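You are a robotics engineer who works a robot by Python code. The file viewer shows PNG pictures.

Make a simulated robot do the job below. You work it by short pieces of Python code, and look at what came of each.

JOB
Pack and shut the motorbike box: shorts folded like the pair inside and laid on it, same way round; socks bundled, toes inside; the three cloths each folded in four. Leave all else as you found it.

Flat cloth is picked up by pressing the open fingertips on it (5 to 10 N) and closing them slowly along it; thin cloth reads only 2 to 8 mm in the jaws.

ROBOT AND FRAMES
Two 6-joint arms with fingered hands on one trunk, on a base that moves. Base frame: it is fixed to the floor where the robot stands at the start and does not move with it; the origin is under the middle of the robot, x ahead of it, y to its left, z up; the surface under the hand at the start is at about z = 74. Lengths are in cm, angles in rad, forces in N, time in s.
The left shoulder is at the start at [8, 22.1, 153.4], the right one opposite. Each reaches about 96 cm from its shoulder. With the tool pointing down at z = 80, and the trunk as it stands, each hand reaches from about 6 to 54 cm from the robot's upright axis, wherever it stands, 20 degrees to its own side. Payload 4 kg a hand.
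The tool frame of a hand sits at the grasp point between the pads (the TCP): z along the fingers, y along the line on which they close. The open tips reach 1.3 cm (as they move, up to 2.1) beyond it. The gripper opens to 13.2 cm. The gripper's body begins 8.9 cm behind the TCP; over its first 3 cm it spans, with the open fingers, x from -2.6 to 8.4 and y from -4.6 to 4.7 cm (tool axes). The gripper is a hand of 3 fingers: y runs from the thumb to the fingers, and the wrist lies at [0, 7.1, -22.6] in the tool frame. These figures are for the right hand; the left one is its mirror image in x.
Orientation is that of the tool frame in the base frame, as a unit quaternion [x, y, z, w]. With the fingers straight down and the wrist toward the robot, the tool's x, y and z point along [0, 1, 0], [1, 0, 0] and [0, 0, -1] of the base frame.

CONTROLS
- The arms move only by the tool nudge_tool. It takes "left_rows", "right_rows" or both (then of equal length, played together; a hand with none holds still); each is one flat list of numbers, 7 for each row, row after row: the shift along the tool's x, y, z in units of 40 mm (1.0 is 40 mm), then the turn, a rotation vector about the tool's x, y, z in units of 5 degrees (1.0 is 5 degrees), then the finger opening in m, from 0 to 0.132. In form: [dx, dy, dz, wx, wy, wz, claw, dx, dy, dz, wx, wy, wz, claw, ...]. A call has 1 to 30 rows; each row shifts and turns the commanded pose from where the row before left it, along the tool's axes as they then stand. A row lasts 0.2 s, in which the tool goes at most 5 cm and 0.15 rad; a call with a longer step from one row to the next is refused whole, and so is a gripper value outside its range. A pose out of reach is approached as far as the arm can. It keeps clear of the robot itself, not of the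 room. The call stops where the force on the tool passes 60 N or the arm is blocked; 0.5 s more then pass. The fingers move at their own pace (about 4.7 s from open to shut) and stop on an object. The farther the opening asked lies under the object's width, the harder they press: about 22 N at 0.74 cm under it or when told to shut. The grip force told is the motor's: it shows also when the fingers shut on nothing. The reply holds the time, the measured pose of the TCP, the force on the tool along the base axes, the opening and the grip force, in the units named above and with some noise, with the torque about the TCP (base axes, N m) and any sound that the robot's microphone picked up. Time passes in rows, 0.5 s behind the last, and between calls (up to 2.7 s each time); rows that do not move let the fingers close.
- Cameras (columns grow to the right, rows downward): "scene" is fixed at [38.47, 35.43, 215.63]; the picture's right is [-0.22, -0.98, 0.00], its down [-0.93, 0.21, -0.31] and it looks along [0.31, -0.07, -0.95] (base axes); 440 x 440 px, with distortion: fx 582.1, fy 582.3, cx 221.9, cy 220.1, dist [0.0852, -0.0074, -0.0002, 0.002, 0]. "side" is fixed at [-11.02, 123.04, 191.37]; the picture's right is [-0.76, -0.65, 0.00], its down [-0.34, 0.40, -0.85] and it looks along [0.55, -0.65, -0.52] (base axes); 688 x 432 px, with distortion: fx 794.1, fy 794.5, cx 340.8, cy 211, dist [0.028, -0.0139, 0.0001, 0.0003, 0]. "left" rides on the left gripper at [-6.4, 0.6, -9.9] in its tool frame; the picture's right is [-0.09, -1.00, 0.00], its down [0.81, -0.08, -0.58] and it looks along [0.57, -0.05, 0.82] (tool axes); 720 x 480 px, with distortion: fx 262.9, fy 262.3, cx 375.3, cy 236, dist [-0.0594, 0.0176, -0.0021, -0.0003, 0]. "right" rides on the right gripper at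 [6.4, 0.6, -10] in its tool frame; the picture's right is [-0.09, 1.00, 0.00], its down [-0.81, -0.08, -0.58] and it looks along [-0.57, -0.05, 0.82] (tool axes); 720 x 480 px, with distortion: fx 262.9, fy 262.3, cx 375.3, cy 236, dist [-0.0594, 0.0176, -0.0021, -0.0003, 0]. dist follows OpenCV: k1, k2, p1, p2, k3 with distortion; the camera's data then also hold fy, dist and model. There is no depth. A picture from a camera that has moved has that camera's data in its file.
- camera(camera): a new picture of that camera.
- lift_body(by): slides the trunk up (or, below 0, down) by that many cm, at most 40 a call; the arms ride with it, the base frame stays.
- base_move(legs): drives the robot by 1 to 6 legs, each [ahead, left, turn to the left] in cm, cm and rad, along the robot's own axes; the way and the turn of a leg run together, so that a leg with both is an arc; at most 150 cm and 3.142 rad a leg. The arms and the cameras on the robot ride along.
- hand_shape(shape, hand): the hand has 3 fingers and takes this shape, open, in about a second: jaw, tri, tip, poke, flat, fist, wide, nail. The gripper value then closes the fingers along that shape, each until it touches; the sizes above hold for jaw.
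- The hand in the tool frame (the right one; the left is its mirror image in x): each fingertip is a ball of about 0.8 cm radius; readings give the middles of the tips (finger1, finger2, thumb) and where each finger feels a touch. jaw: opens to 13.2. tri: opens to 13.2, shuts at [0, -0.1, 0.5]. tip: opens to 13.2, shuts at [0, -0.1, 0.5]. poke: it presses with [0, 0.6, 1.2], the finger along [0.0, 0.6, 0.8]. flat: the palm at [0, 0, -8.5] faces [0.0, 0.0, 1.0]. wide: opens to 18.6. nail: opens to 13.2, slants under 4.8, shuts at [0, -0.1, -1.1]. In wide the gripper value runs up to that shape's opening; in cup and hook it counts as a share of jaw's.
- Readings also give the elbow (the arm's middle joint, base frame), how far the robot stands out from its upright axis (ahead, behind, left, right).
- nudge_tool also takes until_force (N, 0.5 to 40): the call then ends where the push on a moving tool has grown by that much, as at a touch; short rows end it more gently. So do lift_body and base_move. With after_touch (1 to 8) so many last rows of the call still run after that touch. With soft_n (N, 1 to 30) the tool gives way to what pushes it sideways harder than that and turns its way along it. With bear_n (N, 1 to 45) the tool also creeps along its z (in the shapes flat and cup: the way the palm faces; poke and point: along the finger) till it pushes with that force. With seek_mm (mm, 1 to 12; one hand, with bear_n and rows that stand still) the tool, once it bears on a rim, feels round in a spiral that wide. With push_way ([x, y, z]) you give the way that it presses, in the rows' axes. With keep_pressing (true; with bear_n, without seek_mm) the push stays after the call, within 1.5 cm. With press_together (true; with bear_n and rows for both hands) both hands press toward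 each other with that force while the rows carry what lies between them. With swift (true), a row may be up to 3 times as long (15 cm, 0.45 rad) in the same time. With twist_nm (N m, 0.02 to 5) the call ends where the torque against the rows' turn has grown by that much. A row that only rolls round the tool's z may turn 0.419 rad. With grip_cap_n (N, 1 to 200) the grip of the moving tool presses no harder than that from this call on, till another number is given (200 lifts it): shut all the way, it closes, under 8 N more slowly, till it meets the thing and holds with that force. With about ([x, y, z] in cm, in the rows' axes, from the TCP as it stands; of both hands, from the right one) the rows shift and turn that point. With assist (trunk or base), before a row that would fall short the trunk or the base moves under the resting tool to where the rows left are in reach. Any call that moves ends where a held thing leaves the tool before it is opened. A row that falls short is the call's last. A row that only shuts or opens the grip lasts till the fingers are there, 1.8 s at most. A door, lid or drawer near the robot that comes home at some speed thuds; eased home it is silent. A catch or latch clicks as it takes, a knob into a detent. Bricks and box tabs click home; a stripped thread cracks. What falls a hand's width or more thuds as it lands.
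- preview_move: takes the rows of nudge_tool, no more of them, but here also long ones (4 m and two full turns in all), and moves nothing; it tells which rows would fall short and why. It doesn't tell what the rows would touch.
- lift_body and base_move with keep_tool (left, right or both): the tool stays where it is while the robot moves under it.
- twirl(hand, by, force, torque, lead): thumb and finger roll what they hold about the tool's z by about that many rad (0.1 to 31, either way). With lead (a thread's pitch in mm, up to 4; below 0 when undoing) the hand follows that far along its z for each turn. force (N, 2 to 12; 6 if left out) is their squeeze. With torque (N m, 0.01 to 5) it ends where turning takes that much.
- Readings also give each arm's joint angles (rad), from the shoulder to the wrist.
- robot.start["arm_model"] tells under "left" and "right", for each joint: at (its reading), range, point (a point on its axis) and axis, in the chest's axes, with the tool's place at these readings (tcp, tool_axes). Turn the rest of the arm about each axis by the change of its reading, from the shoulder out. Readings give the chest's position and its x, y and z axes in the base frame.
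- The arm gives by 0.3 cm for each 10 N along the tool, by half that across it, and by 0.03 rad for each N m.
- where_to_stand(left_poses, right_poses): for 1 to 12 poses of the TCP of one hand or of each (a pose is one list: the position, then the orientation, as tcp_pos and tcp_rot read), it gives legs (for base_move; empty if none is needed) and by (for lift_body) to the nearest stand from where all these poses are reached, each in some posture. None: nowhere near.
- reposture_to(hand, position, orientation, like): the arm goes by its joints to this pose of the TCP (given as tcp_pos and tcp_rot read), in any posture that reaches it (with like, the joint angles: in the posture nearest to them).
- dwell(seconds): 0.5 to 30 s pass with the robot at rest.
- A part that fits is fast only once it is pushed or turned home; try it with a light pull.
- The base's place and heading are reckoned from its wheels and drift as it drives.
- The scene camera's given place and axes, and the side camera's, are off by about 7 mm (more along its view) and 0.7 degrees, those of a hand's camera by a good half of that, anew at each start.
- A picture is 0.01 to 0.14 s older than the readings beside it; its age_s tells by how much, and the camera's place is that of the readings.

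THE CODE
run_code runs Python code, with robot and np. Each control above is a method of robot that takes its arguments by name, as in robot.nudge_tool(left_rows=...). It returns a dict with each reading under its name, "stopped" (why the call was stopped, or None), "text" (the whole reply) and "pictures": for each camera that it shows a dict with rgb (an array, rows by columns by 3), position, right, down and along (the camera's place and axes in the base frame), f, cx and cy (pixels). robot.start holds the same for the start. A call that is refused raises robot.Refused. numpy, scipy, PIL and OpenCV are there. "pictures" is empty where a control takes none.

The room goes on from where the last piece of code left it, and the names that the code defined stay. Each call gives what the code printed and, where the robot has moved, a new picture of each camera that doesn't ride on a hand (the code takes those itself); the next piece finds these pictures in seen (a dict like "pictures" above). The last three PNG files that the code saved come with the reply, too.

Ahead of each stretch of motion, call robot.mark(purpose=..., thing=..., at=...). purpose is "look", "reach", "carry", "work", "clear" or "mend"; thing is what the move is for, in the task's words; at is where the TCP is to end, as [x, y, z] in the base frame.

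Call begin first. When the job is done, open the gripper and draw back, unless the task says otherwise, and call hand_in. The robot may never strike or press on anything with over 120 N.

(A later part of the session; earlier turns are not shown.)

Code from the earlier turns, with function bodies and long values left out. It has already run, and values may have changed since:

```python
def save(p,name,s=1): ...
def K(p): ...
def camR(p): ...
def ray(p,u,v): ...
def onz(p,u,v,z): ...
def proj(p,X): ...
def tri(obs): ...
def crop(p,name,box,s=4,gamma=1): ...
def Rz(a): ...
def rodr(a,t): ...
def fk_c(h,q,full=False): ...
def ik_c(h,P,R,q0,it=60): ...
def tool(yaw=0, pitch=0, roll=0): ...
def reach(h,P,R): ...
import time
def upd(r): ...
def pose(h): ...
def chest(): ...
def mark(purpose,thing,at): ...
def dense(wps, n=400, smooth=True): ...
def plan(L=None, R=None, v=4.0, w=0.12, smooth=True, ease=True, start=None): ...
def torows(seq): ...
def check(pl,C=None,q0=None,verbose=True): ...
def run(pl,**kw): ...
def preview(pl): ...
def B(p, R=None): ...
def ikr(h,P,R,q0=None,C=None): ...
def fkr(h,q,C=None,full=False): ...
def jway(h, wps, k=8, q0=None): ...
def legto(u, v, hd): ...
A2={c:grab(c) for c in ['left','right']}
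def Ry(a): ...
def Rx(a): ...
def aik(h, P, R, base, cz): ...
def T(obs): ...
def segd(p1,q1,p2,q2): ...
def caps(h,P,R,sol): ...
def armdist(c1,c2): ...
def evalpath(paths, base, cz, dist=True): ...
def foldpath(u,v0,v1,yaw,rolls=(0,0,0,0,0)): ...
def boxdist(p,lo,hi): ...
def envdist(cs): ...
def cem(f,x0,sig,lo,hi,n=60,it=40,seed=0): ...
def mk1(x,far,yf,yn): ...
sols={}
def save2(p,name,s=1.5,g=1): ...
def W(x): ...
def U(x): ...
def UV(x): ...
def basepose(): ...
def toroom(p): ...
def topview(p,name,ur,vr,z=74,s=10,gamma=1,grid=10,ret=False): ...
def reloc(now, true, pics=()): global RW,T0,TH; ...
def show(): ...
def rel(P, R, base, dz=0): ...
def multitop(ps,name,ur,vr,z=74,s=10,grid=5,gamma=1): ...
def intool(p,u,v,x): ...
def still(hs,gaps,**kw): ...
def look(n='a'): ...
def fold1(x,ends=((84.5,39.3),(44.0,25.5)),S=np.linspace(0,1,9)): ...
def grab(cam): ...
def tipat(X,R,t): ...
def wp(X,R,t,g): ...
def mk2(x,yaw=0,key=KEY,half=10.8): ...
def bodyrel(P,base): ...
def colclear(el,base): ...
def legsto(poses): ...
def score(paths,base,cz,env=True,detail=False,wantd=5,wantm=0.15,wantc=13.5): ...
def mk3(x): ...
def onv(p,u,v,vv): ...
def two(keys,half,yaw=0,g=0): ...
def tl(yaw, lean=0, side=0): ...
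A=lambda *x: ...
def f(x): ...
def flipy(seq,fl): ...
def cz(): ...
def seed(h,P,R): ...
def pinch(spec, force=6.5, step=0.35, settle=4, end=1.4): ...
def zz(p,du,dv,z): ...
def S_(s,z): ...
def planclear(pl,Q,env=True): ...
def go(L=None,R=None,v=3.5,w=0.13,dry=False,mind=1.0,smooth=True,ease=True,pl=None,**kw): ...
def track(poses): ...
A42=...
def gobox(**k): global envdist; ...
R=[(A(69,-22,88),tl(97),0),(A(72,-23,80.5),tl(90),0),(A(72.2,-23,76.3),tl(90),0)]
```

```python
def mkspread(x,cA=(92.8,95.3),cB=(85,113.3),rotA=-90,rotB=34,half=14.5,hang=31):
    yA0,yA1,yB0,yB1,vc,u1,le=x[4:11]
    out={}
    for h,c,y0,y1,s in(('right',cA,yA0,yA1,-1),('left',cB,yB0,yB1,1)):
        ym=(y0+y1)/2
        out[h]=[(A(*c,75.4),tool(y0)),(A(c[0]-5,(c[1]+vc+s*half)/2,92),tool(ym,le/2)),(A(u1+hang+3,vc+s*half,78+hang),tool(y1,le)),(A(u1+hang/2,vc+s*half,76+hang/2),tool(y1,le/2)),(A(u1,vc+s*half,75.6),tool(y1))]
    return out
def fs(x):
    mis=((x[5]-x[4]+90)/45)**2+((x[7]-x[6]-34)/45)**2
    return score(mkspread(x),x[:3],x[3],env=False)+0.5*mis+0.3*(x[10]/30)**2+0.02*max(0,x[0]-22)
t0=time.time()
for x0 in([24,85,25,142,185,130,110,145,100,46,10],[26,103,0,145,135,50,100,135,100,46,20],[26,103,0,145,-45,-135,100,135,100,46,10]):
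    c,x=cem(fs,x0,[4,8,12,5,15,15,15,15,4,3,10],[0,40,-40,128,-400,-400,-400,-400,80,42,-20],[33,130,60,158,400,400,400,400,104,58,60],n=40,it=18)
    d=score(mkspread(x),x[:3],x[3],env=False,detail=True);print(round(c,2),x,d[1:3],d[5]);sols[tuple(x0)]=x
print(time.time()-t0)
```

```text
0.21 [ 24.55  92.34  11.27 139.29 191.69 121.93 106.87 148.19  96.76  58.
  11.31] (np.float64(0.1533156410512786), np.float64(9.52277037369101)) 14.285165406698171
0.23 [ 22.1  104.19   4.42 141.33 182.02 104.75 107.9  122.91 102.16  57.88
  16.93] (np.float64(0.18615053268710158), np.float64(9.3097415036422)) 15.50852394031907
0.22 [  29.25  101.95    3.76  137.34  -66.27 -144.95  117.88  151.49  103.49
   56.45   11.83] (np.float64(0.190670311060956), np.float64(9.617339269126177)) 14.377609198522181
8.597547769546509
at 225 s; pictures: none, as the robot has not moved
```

```python
mark('reach','red cloth',[92,95,76])
lg,ed=track([(15,52,3),(24.5,93,11)])
if ed>9:
    upd(robot.base_move(legs=lg));show();A45=look()
    multitop([A45['right']],'b.png',(60,112),(80,160),s=16,z=74.3)
    multitop([A45['left']],'c.png',(25,75),(80,160),s=12,z=74.1)
```

```text
left [(54, 37, 20.3), (54, 43, 25.7), (54, 49, 31.2), (54, 55, 36.8), (54, 60, 42.4), (53, 66, 48.0), (53, 72, 53.7), (53, 78, 59.4), (54, 83, 63.5), (55, 89, 67.8), (55, 95, 72.3), (56, 101, 76.9), (57, 106, 81.5), (57, 112, 86.3), (58, 118, 91.1), (58, 124, 96.0)]
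right [(59, -8, 11.5), (60, -2, 11.5), (60, 4, 11.5), (61, 9, 11.5), (61, 15, 11.5), (62, 21, 12.6), (62, 27, 15.5), (62, 33, 19.2), (64, 39, 22.7), (66, 45, 27.1), (67, 51, 32.1), (69, 57, 37.0), (70, 63, 41.5), (72, 69, 46.2), (73, 75, 51.2), (74, 81, 56.2)]
base u max 24.5
t 229.8 stopped None base [23.98 93.74 11.16] chest z 146.05
  left [ 57.48 124.44  95.04] y [-0.63  0.77  0.  ] z [ 0.  0. -1.] gap 3.67 grip 0.1 F [-0.31 -0.39  0.6 ] q [ 0.28 -0.23  0.    2.17  0.69 -1.72  1.97] tips [[-1.24, 2.58, 0.54], [1.18, 2.59, 0.48], [-0.02, -2.72, 0.36]]
  right [ 73.63  81.73 100.01] y [-0.74  0.67  0.  ] z [ 0.    0.01 -1.  ] gap 3.94 grip 0.0 F [-0.6  -0.29  0.4 ] q [-0.18 -0.02  0.    2.12 -0.62 -1.72 -2.24] tips [[1.18, 2.77, 0.52], [-1.2, 2.78, 0.65], [-0.01, -2.88, 0.36]]
at 230 s; pictures: scene, side, a.png, b.png, c.png
```

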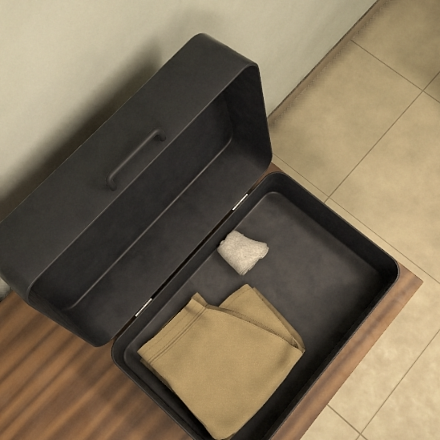

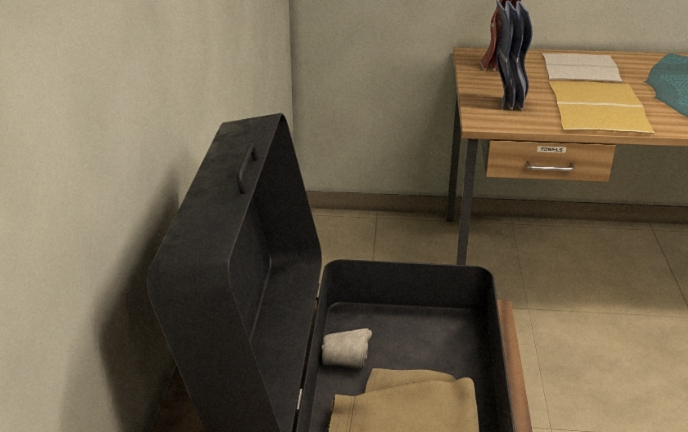

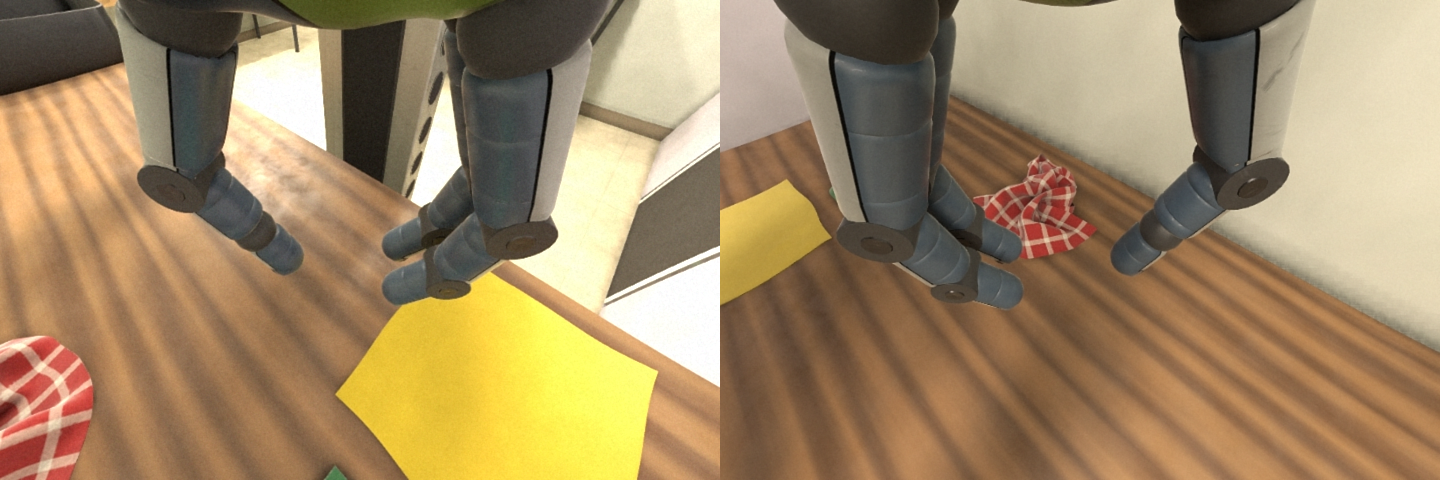

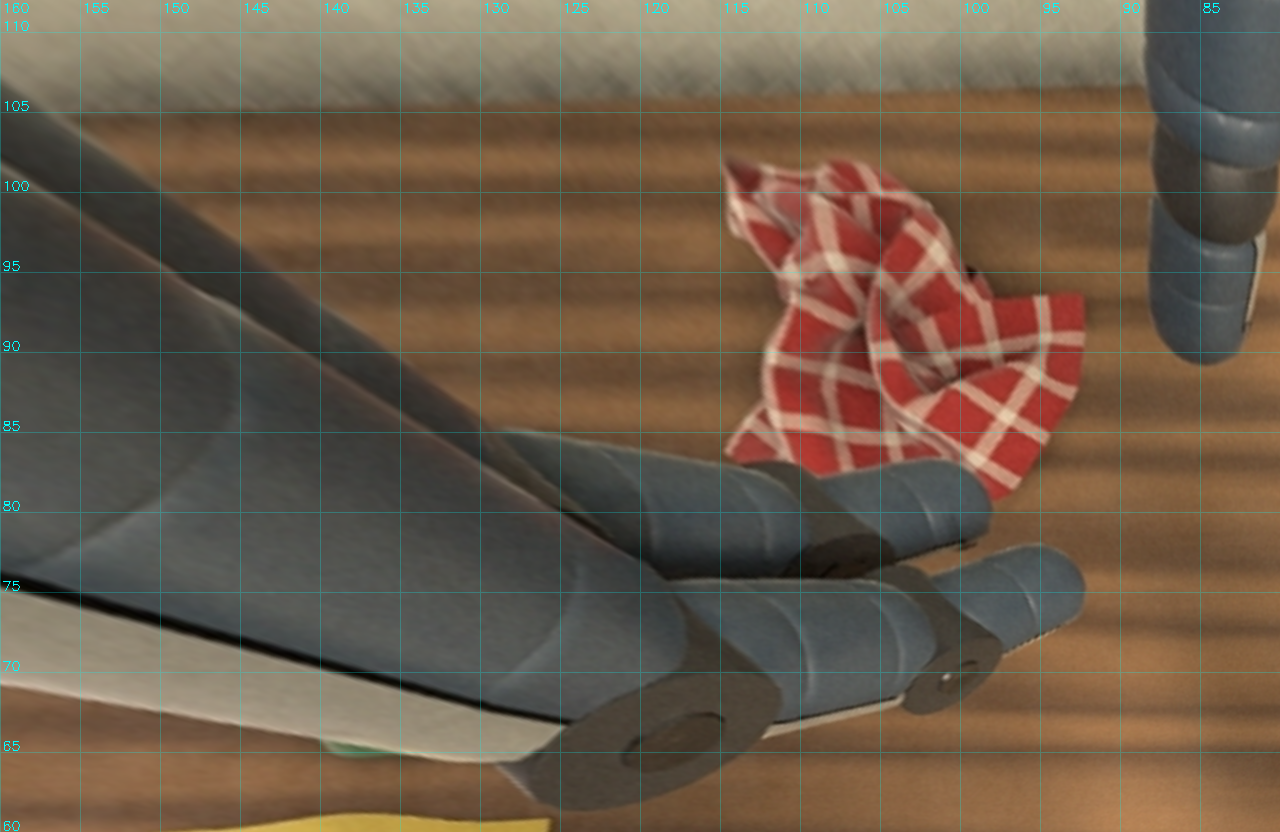

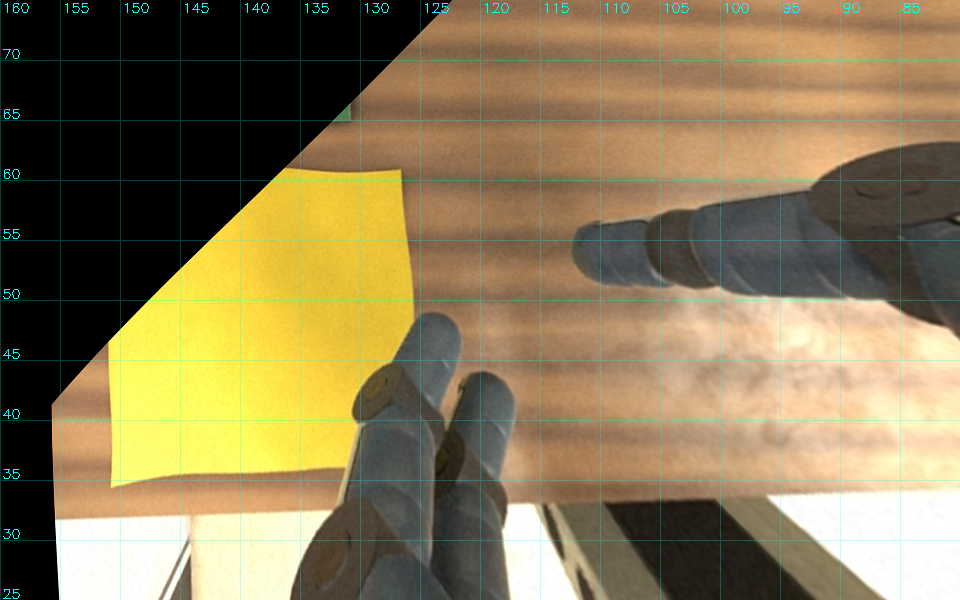

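```python
reloc([(34.2,80),(31.8,155)],[(34.6,80),(34.6,155)],A45.values())
rc=A45['right']
def frompix(p,x,y,z=74.2): return onz(p,720-x,480-y,z)   # pixel of the turned picture
print('A',frompix(rc,376,232),'B',frompix(rc,254,197))
upd(robot.lift_body(by=139-cz()))
L=[(A(72,118,90),tl(118),3.6),(A(83,113,86),tl(107),3.6)];R=[(A(84,87,92),tl(165),3.6),(A(91,93,86),tl(188),3.6)]
if go(L=L,R=R,v=3.5):
    show();A46=look();multitop([A46['left'],A46['right']],'b.png',(72,108),(85,125),s=18,z=74.3)
```

```text
reloc deg -1.83 shift at pts [1.6 0. ] res 0.02
A [93.81 90.35 74.2 ] B [ 85.47 113.43  74.2 ]
9 rows {'left': (array([-0.11,  0.38,  0.  ,  1.38,  0.67, -1.57,  1.89]), 0.15), 'right': (array([-0.21,  0.36,  0.  ,  1.42, -0.17, -1.1 , -2.89]), 0.12)}
(box, column, lowest) {'left': (92.5, 15.8, 86.0), 'right': (54.9, 23.3, 86.0)} arm-arm start 29.0 min after 11.4
t 233.8 stopped None base [24.81 94.06  9.33] chest z 139.05
  left [ 82.96 113.01  85.92] y [-0.29  0.96  0.  ] z [-0.  0. -1.] gap 3.67 grip 0.1 F [-1.72  0.12  1.2 ] q [-0.12  0.38  0.    1.39  0.67 -1.57  1.89] tips [[-1.24, 2.58, 0.54], [1.18, 2.59, 0.48], [-0.02, -2.72, 0.36]]
  right [90.96 92.98 85.94] y [-0.99 -0.14  0.  ] z [-0. -0. -1.] gap 3.62 grip 0.1 F [-0.13 -0.15  0.4 ] q [-0.2   0.35  0.    1.43 -0.17 -1.1  -2.89] tips [[1.24, 2.55, 0.51], [-1.22, 2.6, 0.52], [0.03, -2.78, 0.4]]
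at 234 s; pictures: scene, side, a.png, b.png
```

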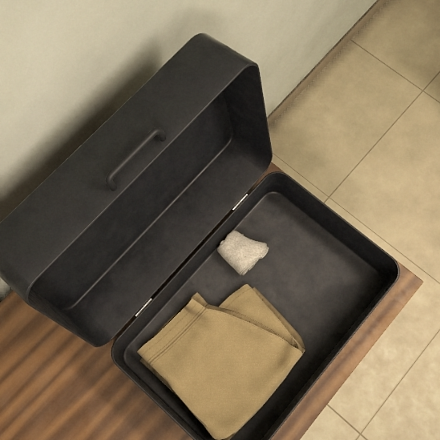

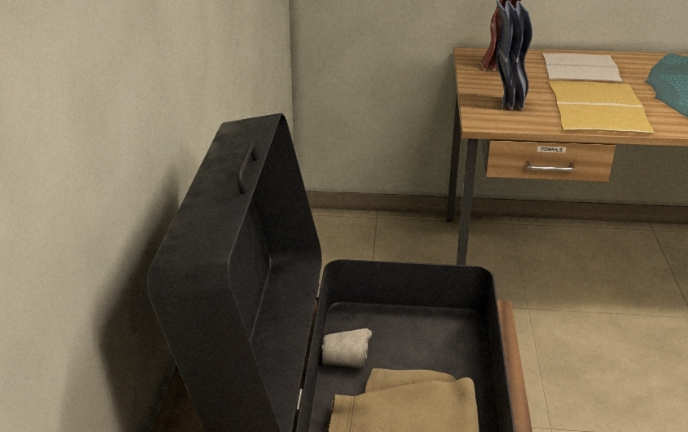

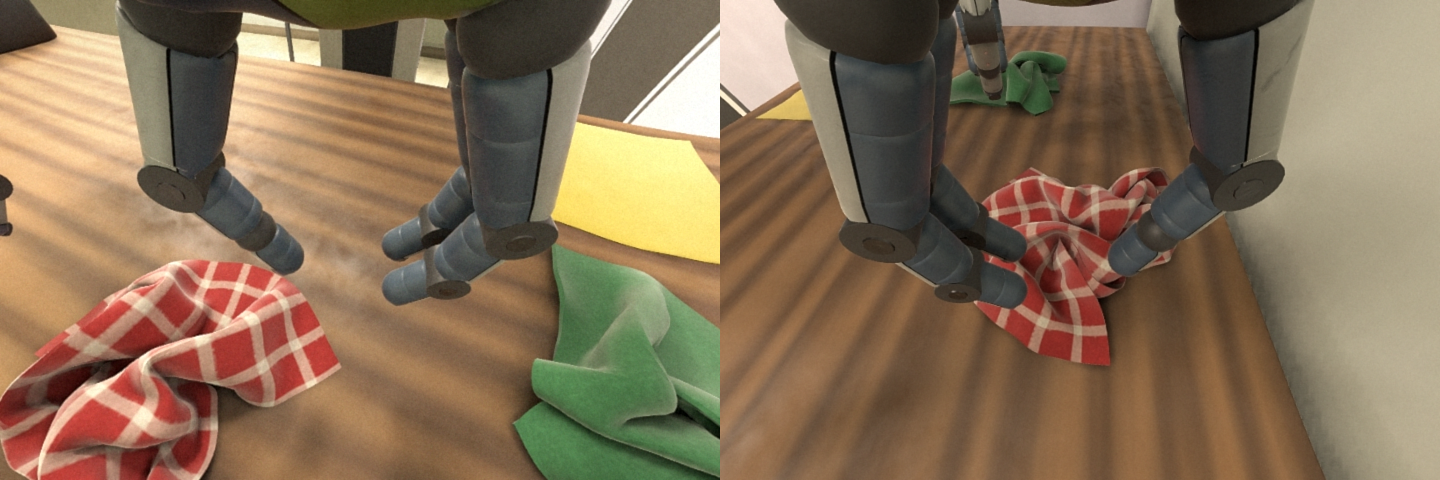

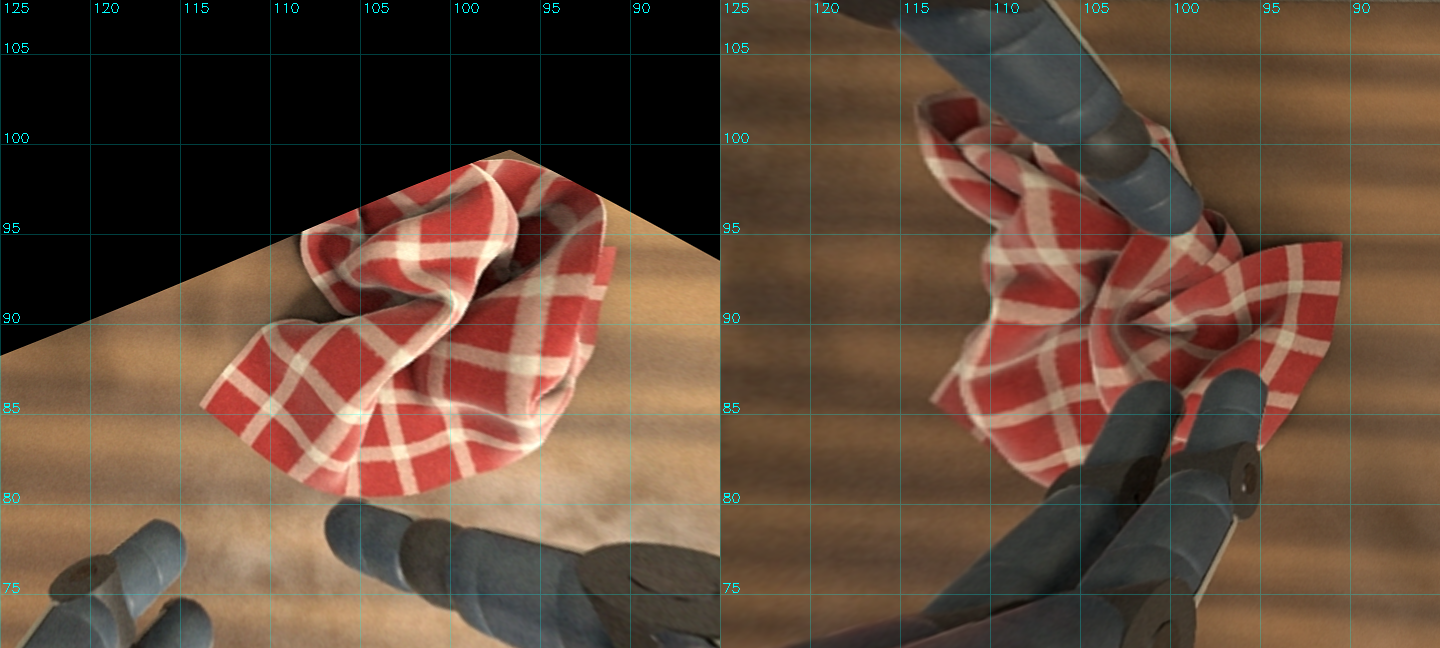

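```python
mark('reach','red cloth',[91.5,92.9,75.5])
if go(L=[(A(85.8,110.3,79),tl(101),3.0),(A(86.0,109.9,75.7),tl(100),3.0)],R=[(A(91.5,92.9,79),tl(185),3.0),(A(91.5,92.9,75.7),tl(185),3.0)],v=2.6):
    show();mark('work','red cloth',[91.5,92.9,75.3])
    pinch({'left':(3.0,0),'right':(3.0,0)},force=6.5,step=0.3,end=1.2);show();A47=look()
```

```text
6 rows {'left': (array([-0.17,  0.55,  0.  ,  0.82,  0.72, -1.3 ,  1.58]), 0.12), 'right': (array([-0.21,  0.39,  0.  ,  1.07, -0.25, -0.81, -2.74]), 0.08)}
(box, column, lowest) {'left': (89.4, 36.3, 75.7), 'right': (60.6, 35.2, 75.7)} arm-arm start 11.4 min after 7.8
t 235.5 stopped None base [24.82 94.06  9.33] chest z 139.05
  left [ 86.02 109.84  75.71] y [-0.17  0.98 -0.  ] z [ 0. -0. -1.] gap 3.07 grip 0.1 F [-1.54  0.5   1.8 ] q [-0.17  0.55  0.    0.83  0.72 -1.3   1.58] tips [[-1.2, 2.33, 0.52], [1.23, 2.31, 0.48], [-0.06, -2.38, 0.42]]
  right [91.44 92.92 75.7 ] y [-1.   -0.09 -0.  ] z [-0.  0. -1.] gap 2.9 grip 0.0 F [-0.13 -0.15  0.3 ] q [-0.2   0.39  0.    1.08 -0.24 -0.8  -2.75] tips [[1.25, 2.28, 0.62], [-1.14, 2.31, 0.55], [-0.02, -2.43, 0.38]]
t 241.8 stopped None base [24.82 94.06  9.33] chest z 139.05
  left [ 86.06 109.85  75.41] y [-0.17  0.98 -0.  ] z [ 0. -0. -1.] gap 0.0 grip 22.7 F [-1.61  0.56  5.1 ] q [-0.17  0.56  0.    0.8   0.72 -1.29  1.56] tips [[-1.19, 0.03, 0.5], [1.19, 0.05, 0.54], [-0.03, -0.13, 0.36]]
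  right [91.59 92.98 75.55] y [-1.   -0.09 -0.01] z [ 0.01  0.01 -1.  ] gap 0.0 grip 22.1 F [-0.17 -0.51  7.3 ] q [-0.2   0.39  0.    1.06 -0.24 -0.79 -2.75] tips [[1.17, 0.69, 0.47], [-1.15, 0.81, 0.62], [0.03, -0.77, 0.36]]
at 242 s; pictures: scene, side, a.png
```

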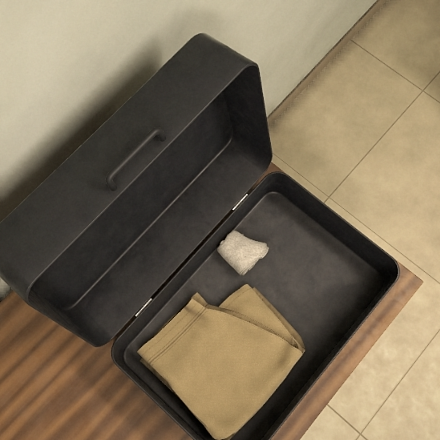

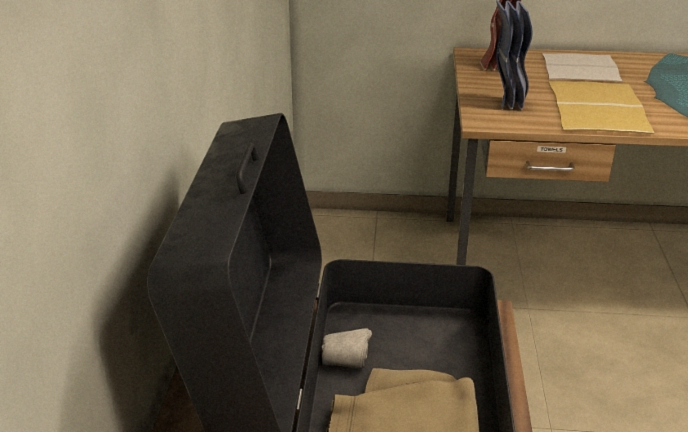

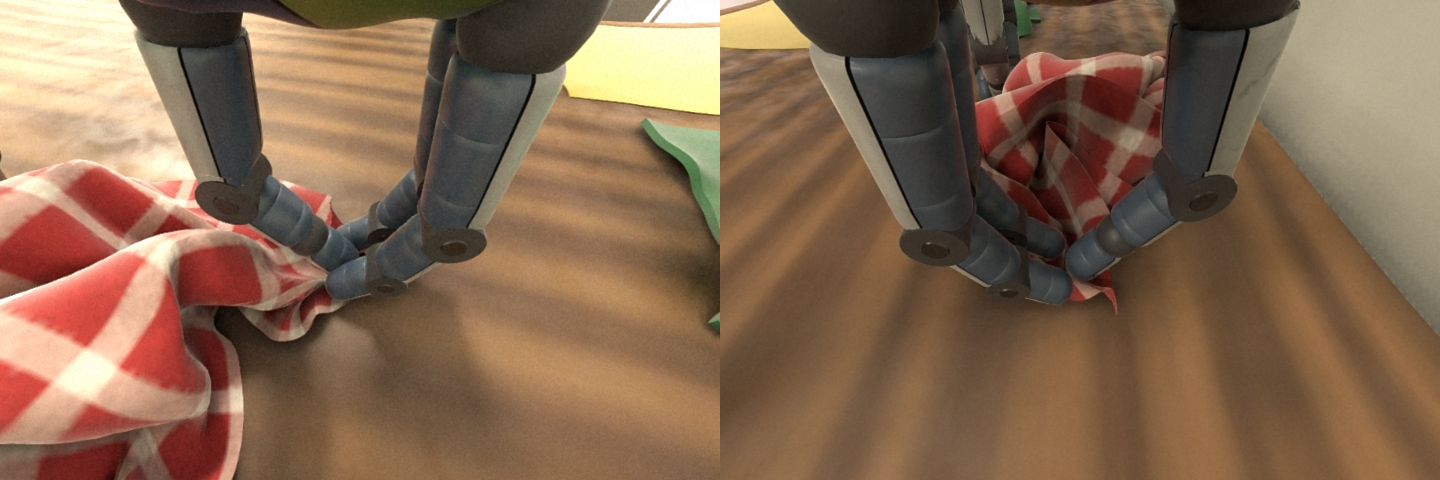

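```python
mark('work','red cloth',[85,88,108])
if go(L=[(A(86,110.2,80),tl(104),0),(A(86,112,90),tl(120,-5),0)],R=[(A(91,92.5,80),tl(180),0),(A(88,90,90),tl(155,-5),0)],v=2.2,w=0.1):
    show();A48=look()
```

```text
9 rows {'left': (array([-0.11,  0.41,  0.  ,  1.44,  0.69, -1.46,  2.1 ]), 0.1), 'right': (array([-0.27,  0.29,  0.  ,  1.62, -0.59, -1.38, -2.31]), 0.1)}
(box, column, lowest) {'left': (89.4, 37.2, 75.4), 'right': (60.3, 32.6, 75.6)} arm-arm start 7.8 min after 7.8
t 244.2 stopped None base [24.82 94.06  9.33] chest z 139.04
  left [ 86.04 112.    89.81] y [-0.5   0.86 -0.08] z [ 0.04 -0.07 -1.  ] gap 0.0 grip 3.2 F [-0.91  0.63  0.7 ] q [-0.12  0.41  0.    1.44  0.68 -1.46  2.1 ] tips [[-1.23, 0.41, 0.47], [1.17, 0.36, 0.45], [0.07, -0.39, 0.46]]
  right [87.92 90.07 89.65] y [-0.9   0.43 -0.08] z [ 0.07 -0.04 -1.  ] gap 0.0 grip 22.1 F [0.31 0.53 0.1 ] q [-0.28  0.29  0.    1.61 -0.59 -1.38 -2.31] tips [[1.15, 0.59, 0.42], [-1.2, 0.74, 0.51], [0.04, -0.58, 0.29]]
at 245 s; pictures: scene, side, a.png
```

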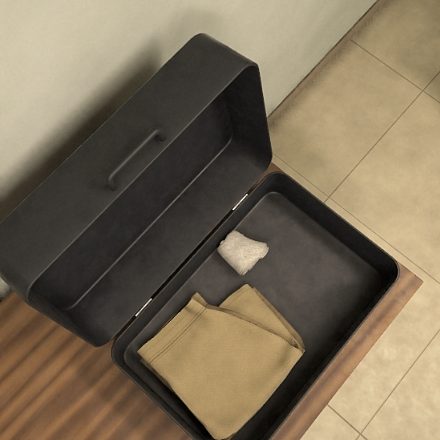

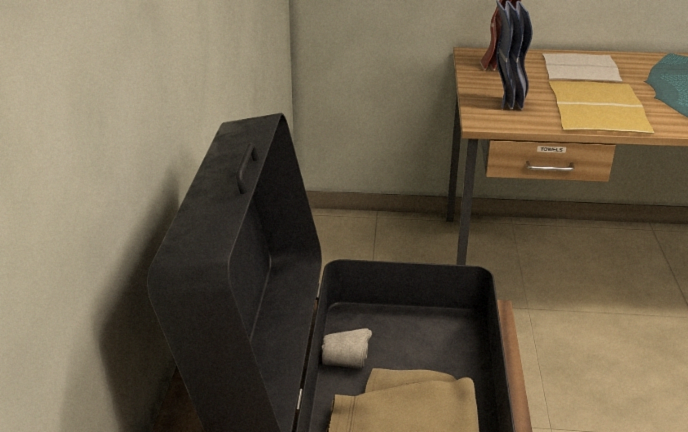

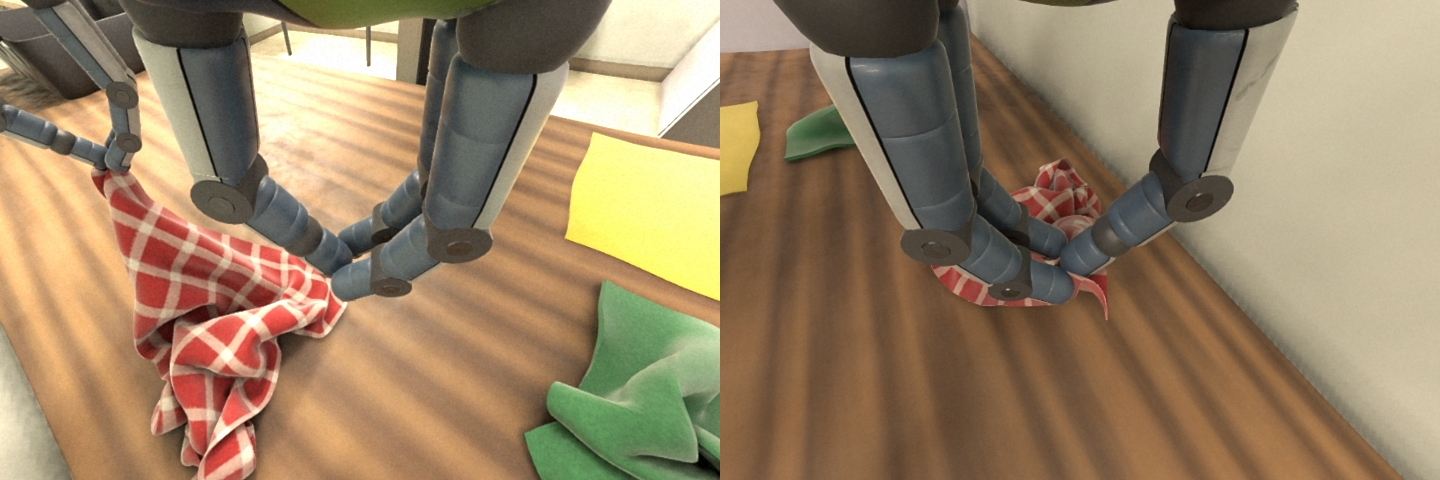

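```python
mark('mend','red cloth',[85,108,75.4])
if go(L=[(A(85,110.5,85),tl(112),5)],v=1.0,w=0.05):
    show();A49=look();multitop([A49['left']],'b.png',(72,104),(90,122),s=30,z=74.3)
```

```text
7 rows {'left': (array([-0.17,  0.42,  0.  ,  1.31,  0.64, -1.45,  1.97]), 0.02)}
(box, column, lowest) {'left': (90.0, 37.2, 85.0)} arm-arm start 11.4 min after 10.5
t 247.1 stopped None base [24.82 94.06  9.33] chest z 139.05
  left [ 84.99 110.45  85.02] y [-0.38  0.93 -0.  ] z [-0. -0. -1.] gap 4.99 grip 0.0 F [-1.13  0.68  1.2 ] q [-0.17  0.42  0.    1.31  0.64 -1.45  1.97] tips [[-1.19, 3.23, 0.45], [1.19, 3.28, 0.51], [-0.01, -3.37, 0.43]]
  right [87.92 90.02 89.67] y [-0.9   0.42 -0.08] z [ 0.07 -0.04 -1.  ] gap 0.0 grip 21.7 F [0.33 0.24 0.  ] q [-0.27  0.29  0.    1.61 -0.59 -1.38 -2.31] tips [[1.15, 0.59, 0.42], [-1.2, 0.74, 0.51], [0.04, -0.58, 0.29]]
at 247 s; pictures: scene, side, a.png, b.png
```

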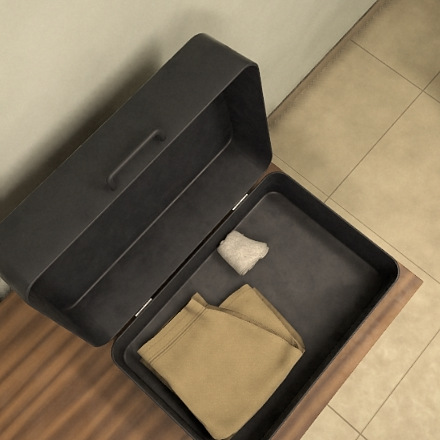

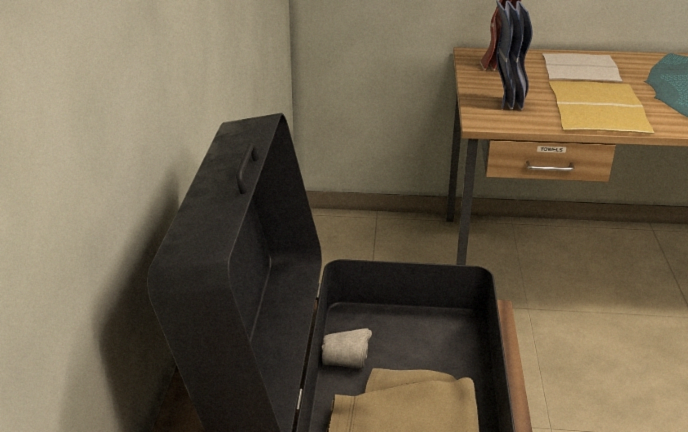

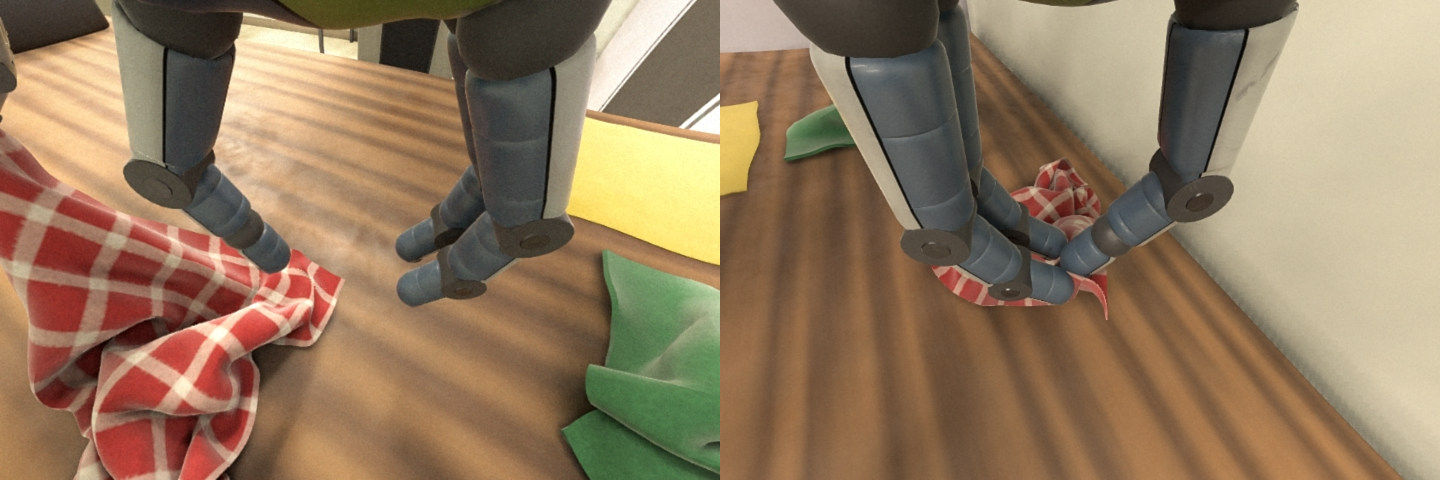

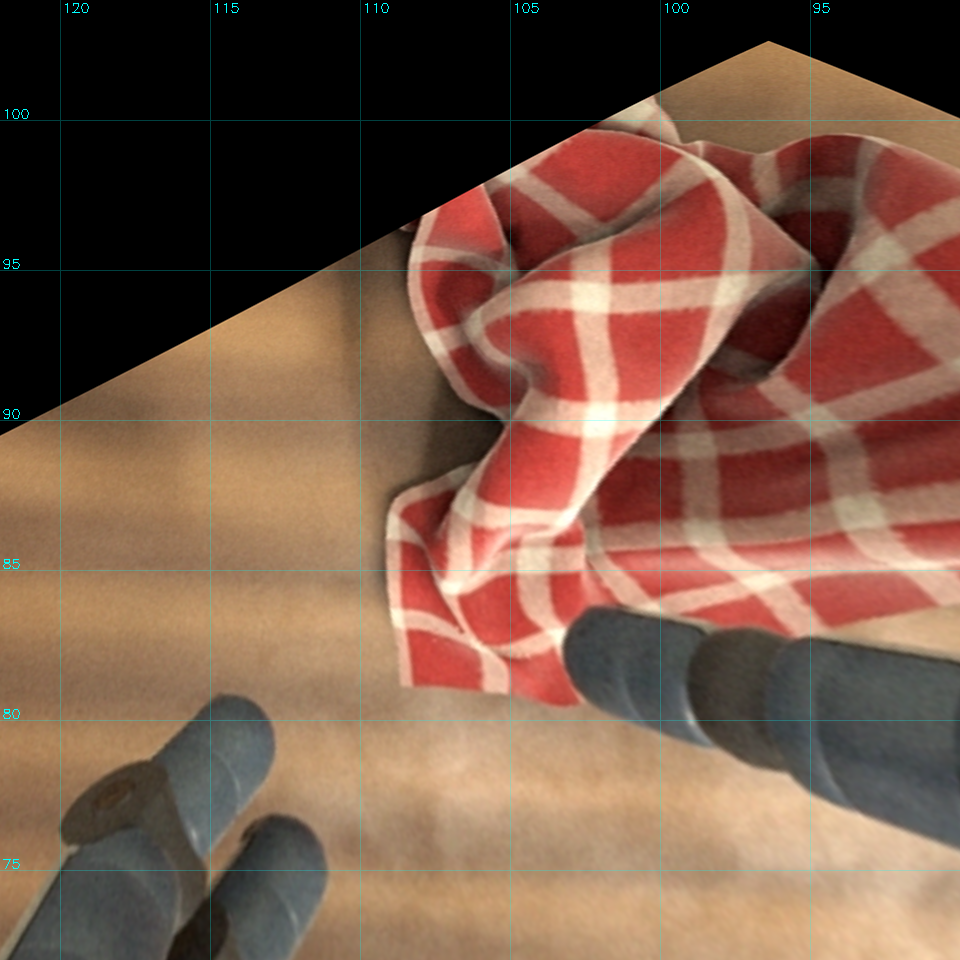

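```python
if go(L=[(A(83.3,105.6,79),tl(96),4.2),(A(83.0,105.2,75.7),tl(93),4.2)],R=[(A(86,89,85),tl(150,-3),0),(A(84.5,87.5,80),tl(145,0),0)],v=2.4,w=0.1):
    show();A50=look('b')
```

```text
7 rows {'left': (array([-0.25,  0.47,  0.  ,  0.96,  0.71, -1.37,  1.58]), 0.1), 'right': (array([-0.24,  0.21,  0.  ,  1.46, -0.6 , -1.31, -2.08]), 0.05)}
(box, column, lowest) {'left': (84.7, 36.9, 75.7), 'right': (58.5, 30.2, 80.0)} arm-arm start 10.5 min after 7.5
t 249.0 stopped None base [24.82 94.06  9.33] chest z 139.05
  left [ 83.01 105.11  75.68] y [-0.05  1.    0.  ] z [-0.  0. -1.] gap 4.1 grip 0.1 F [-1.96  1.24  1.8 ] q [-0.26  0.47  0.    0.95  0.7  -1.36  1.58] tips [[-1.16, 2.88, 0.48], [1.28, 2.88, 0.66], [-0.03, -2.99, 0.36]]
  right [84.53 87.5  79.93] y [-0.82  0.57 -0.  ] z [ 0. -0. -1.] gap 0.0 grip 22.5 F [-0.19 -0.23  0.2 ] q [-0.24  0.2   0.    1.46 -0.61 -1.3  -2.07] tips [[1.15, 0.59, 0.42], [-1.2, 0.74, 0.51], [0.04, -0.58, 0.29]]
at 250 s; pictures: scene, side, b.png
```

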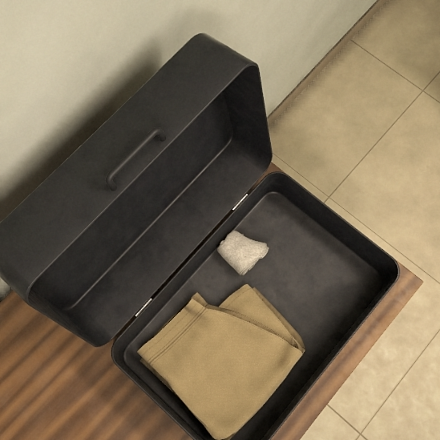

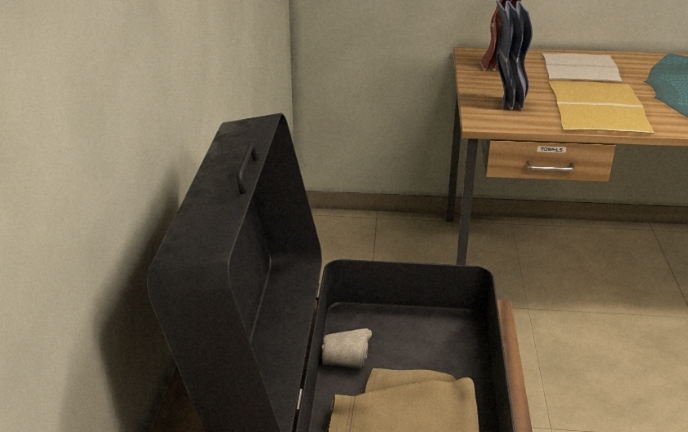

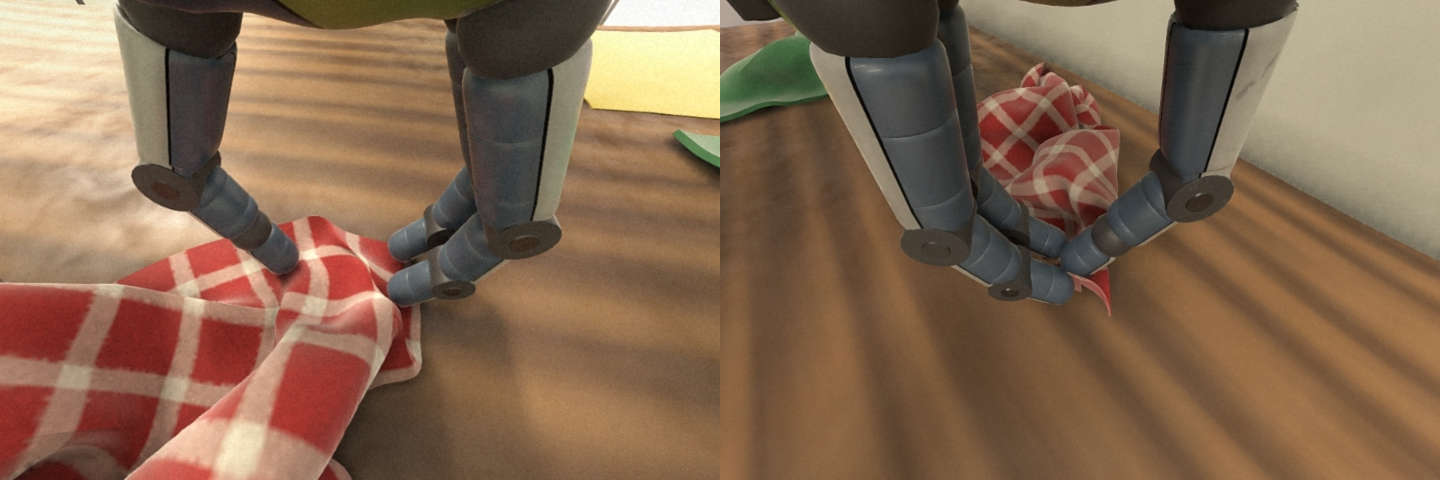

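```python
pinch({'left':(4.2,0)},force=6.5,step=0.35,end=1.2);show();A51=look()
```

```text
t 255.1 stopped None base [24.83 94.06  9.33] chest z 139.04
  left [ 83.13 105.13  75.52] y [-0.05  1.   -0.  ] z [ 0.01 -0.   -1.  ] gap 0.0 grip 22.8 F [-0.67  0.29  7.5 ] q [-0.26  0.47  0.    0.94  0.71 -1.35  1.57] tips [[-1.11, 0.72, 0.65], [1.19, 0.63, 0.49], [0.01, -0.95, 0.38]]
  right [84.51 87.5  79.98] y [-0.82  0.57 -0.  ] z [ 0. -0. -1.] gap 0.0 grip 21.6 F [-0.24 -0.45  0.1 ] q [-0.24  0.2   0.    1.46 -0.61 -1.3  -2.07] tips [[1.15, 0.59, 0.42], [-1.2, 0.74, 0.51], [0.04, -0.58, 0.29]]
at 255 s; pictures: scene, side, a.png
```

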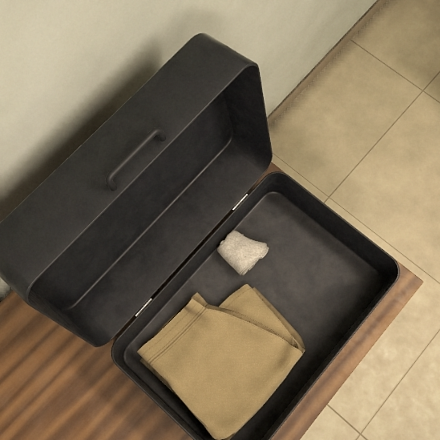

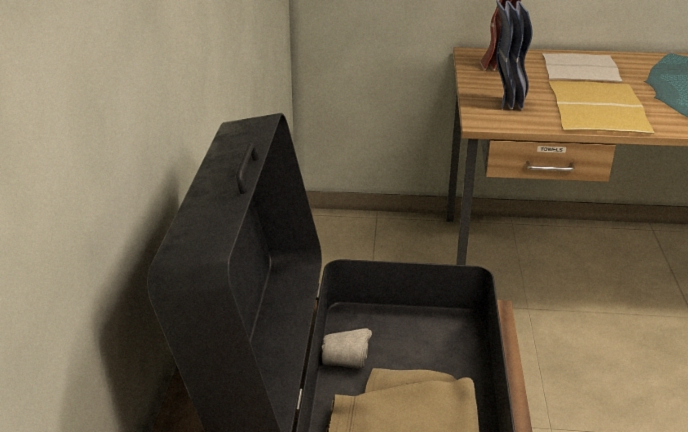

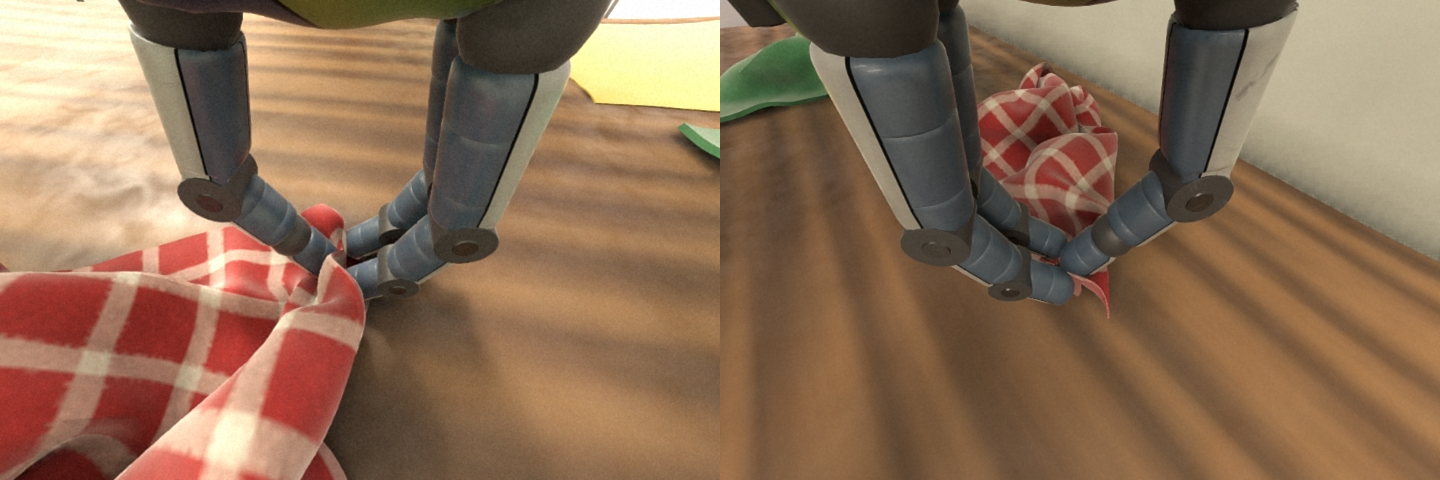

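```python
show()
pp=look('a')
```

```text
t 255.1 stopped None base [24.83 94.06  9.33] chest z 139.04
  left [ 83.13 105.13  75.52] y [-0.05  1.   -0.  ] z [ 0.01 -0.   -1.  ] gap 0.0 grip 22.8 F [-0.67  0.29  7.5 ] q [-0.26  0.47  0.    0.94  0.71 -1.35  1.57] tips [[-1.11, 0.72, 0.65], [1.19, 0.63, 0.49], [0.01, -0.95, 0.38]]
  right [84.51 87.5  79.98] y [-0.82  0.57 -0.  ] z [ 0. -0. -1.] gap 0.0 grip 21.6 F [-0.24 -0.45  0.1 ] q [-0.24  0.2   0.    1.46 -0.61 -1.3  -2.07] tips [[1.15, 0.59, 0.42], [-1.2, 0.74, 0.51], [0.04, -0.58, 0.29]]
at 255 s; pictures: a.png
```

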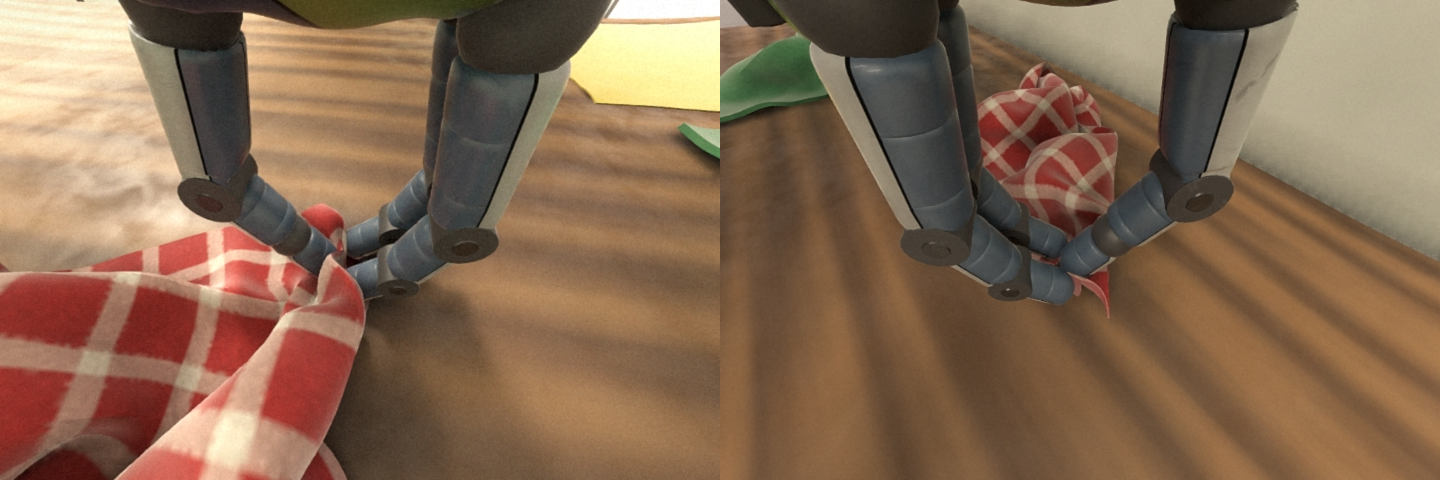

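```python
mark('work','red cloth: lift by two corners to spread it',(81,106.5,96))
ok=go(L=[(A(83,105.3,82),tool(93),0),(A(81.5,106.5,96),tool(93,4),0)],R=[(A(84,87.3,84),tool(140),0),(A(81.5,86.5,96),tool(122,4),0)],v=2.5)
show();pp=look('a')
```

```text
10 rows {'left': (array([-0.23,  0.41,  0.  ,  1.64,  0.71, -1.81,  1.93]), 0.09), 'right': (array([-0.28,  0.25,  0.  ,  1.88, -0.76, -1.87, -1.99]), 0.07)}
(box, column, lowest) {'left': (84.7, 36.1, 75.5), 'right': (58.5, 30.1, 80.0)} arm-arm start 8.2 min after 7.6
t 257.8 stopped None base [24.82 94.06  9.33] chest z 139.04
  left [ 81.45 106.47  95.73] y [-0.05  1.    0.  ] z [ 0.06  0.   -1.  ] gap 0.0 grip 22.3 F [-1.67  0.34  0.8 ] q [-0.24  0.41  0.    1.64  0.71 -1.81  1.93] tips [[-1.11, 0.72, 0.65], [1.19, 0.63, 0.49], [0.01, -0.95, 0.38]]
  right [81.52 86.51 96.  ] y [-0.53  0.85 -0.03] z [ 0.07  0.   -1.  ] gap 0.0 grip 22.1 F [-0.58  0.09  0.1 ] q [-0.28  0.25  0.    1.88 -0.76 -1.86 -1.99] tips [[1.15, 0.59, 0.42], [-1.2, 0.74, 0.51], [-0.06, -0.47, 0.25]]
at 259 s; pictures: scene, side, a.png
```

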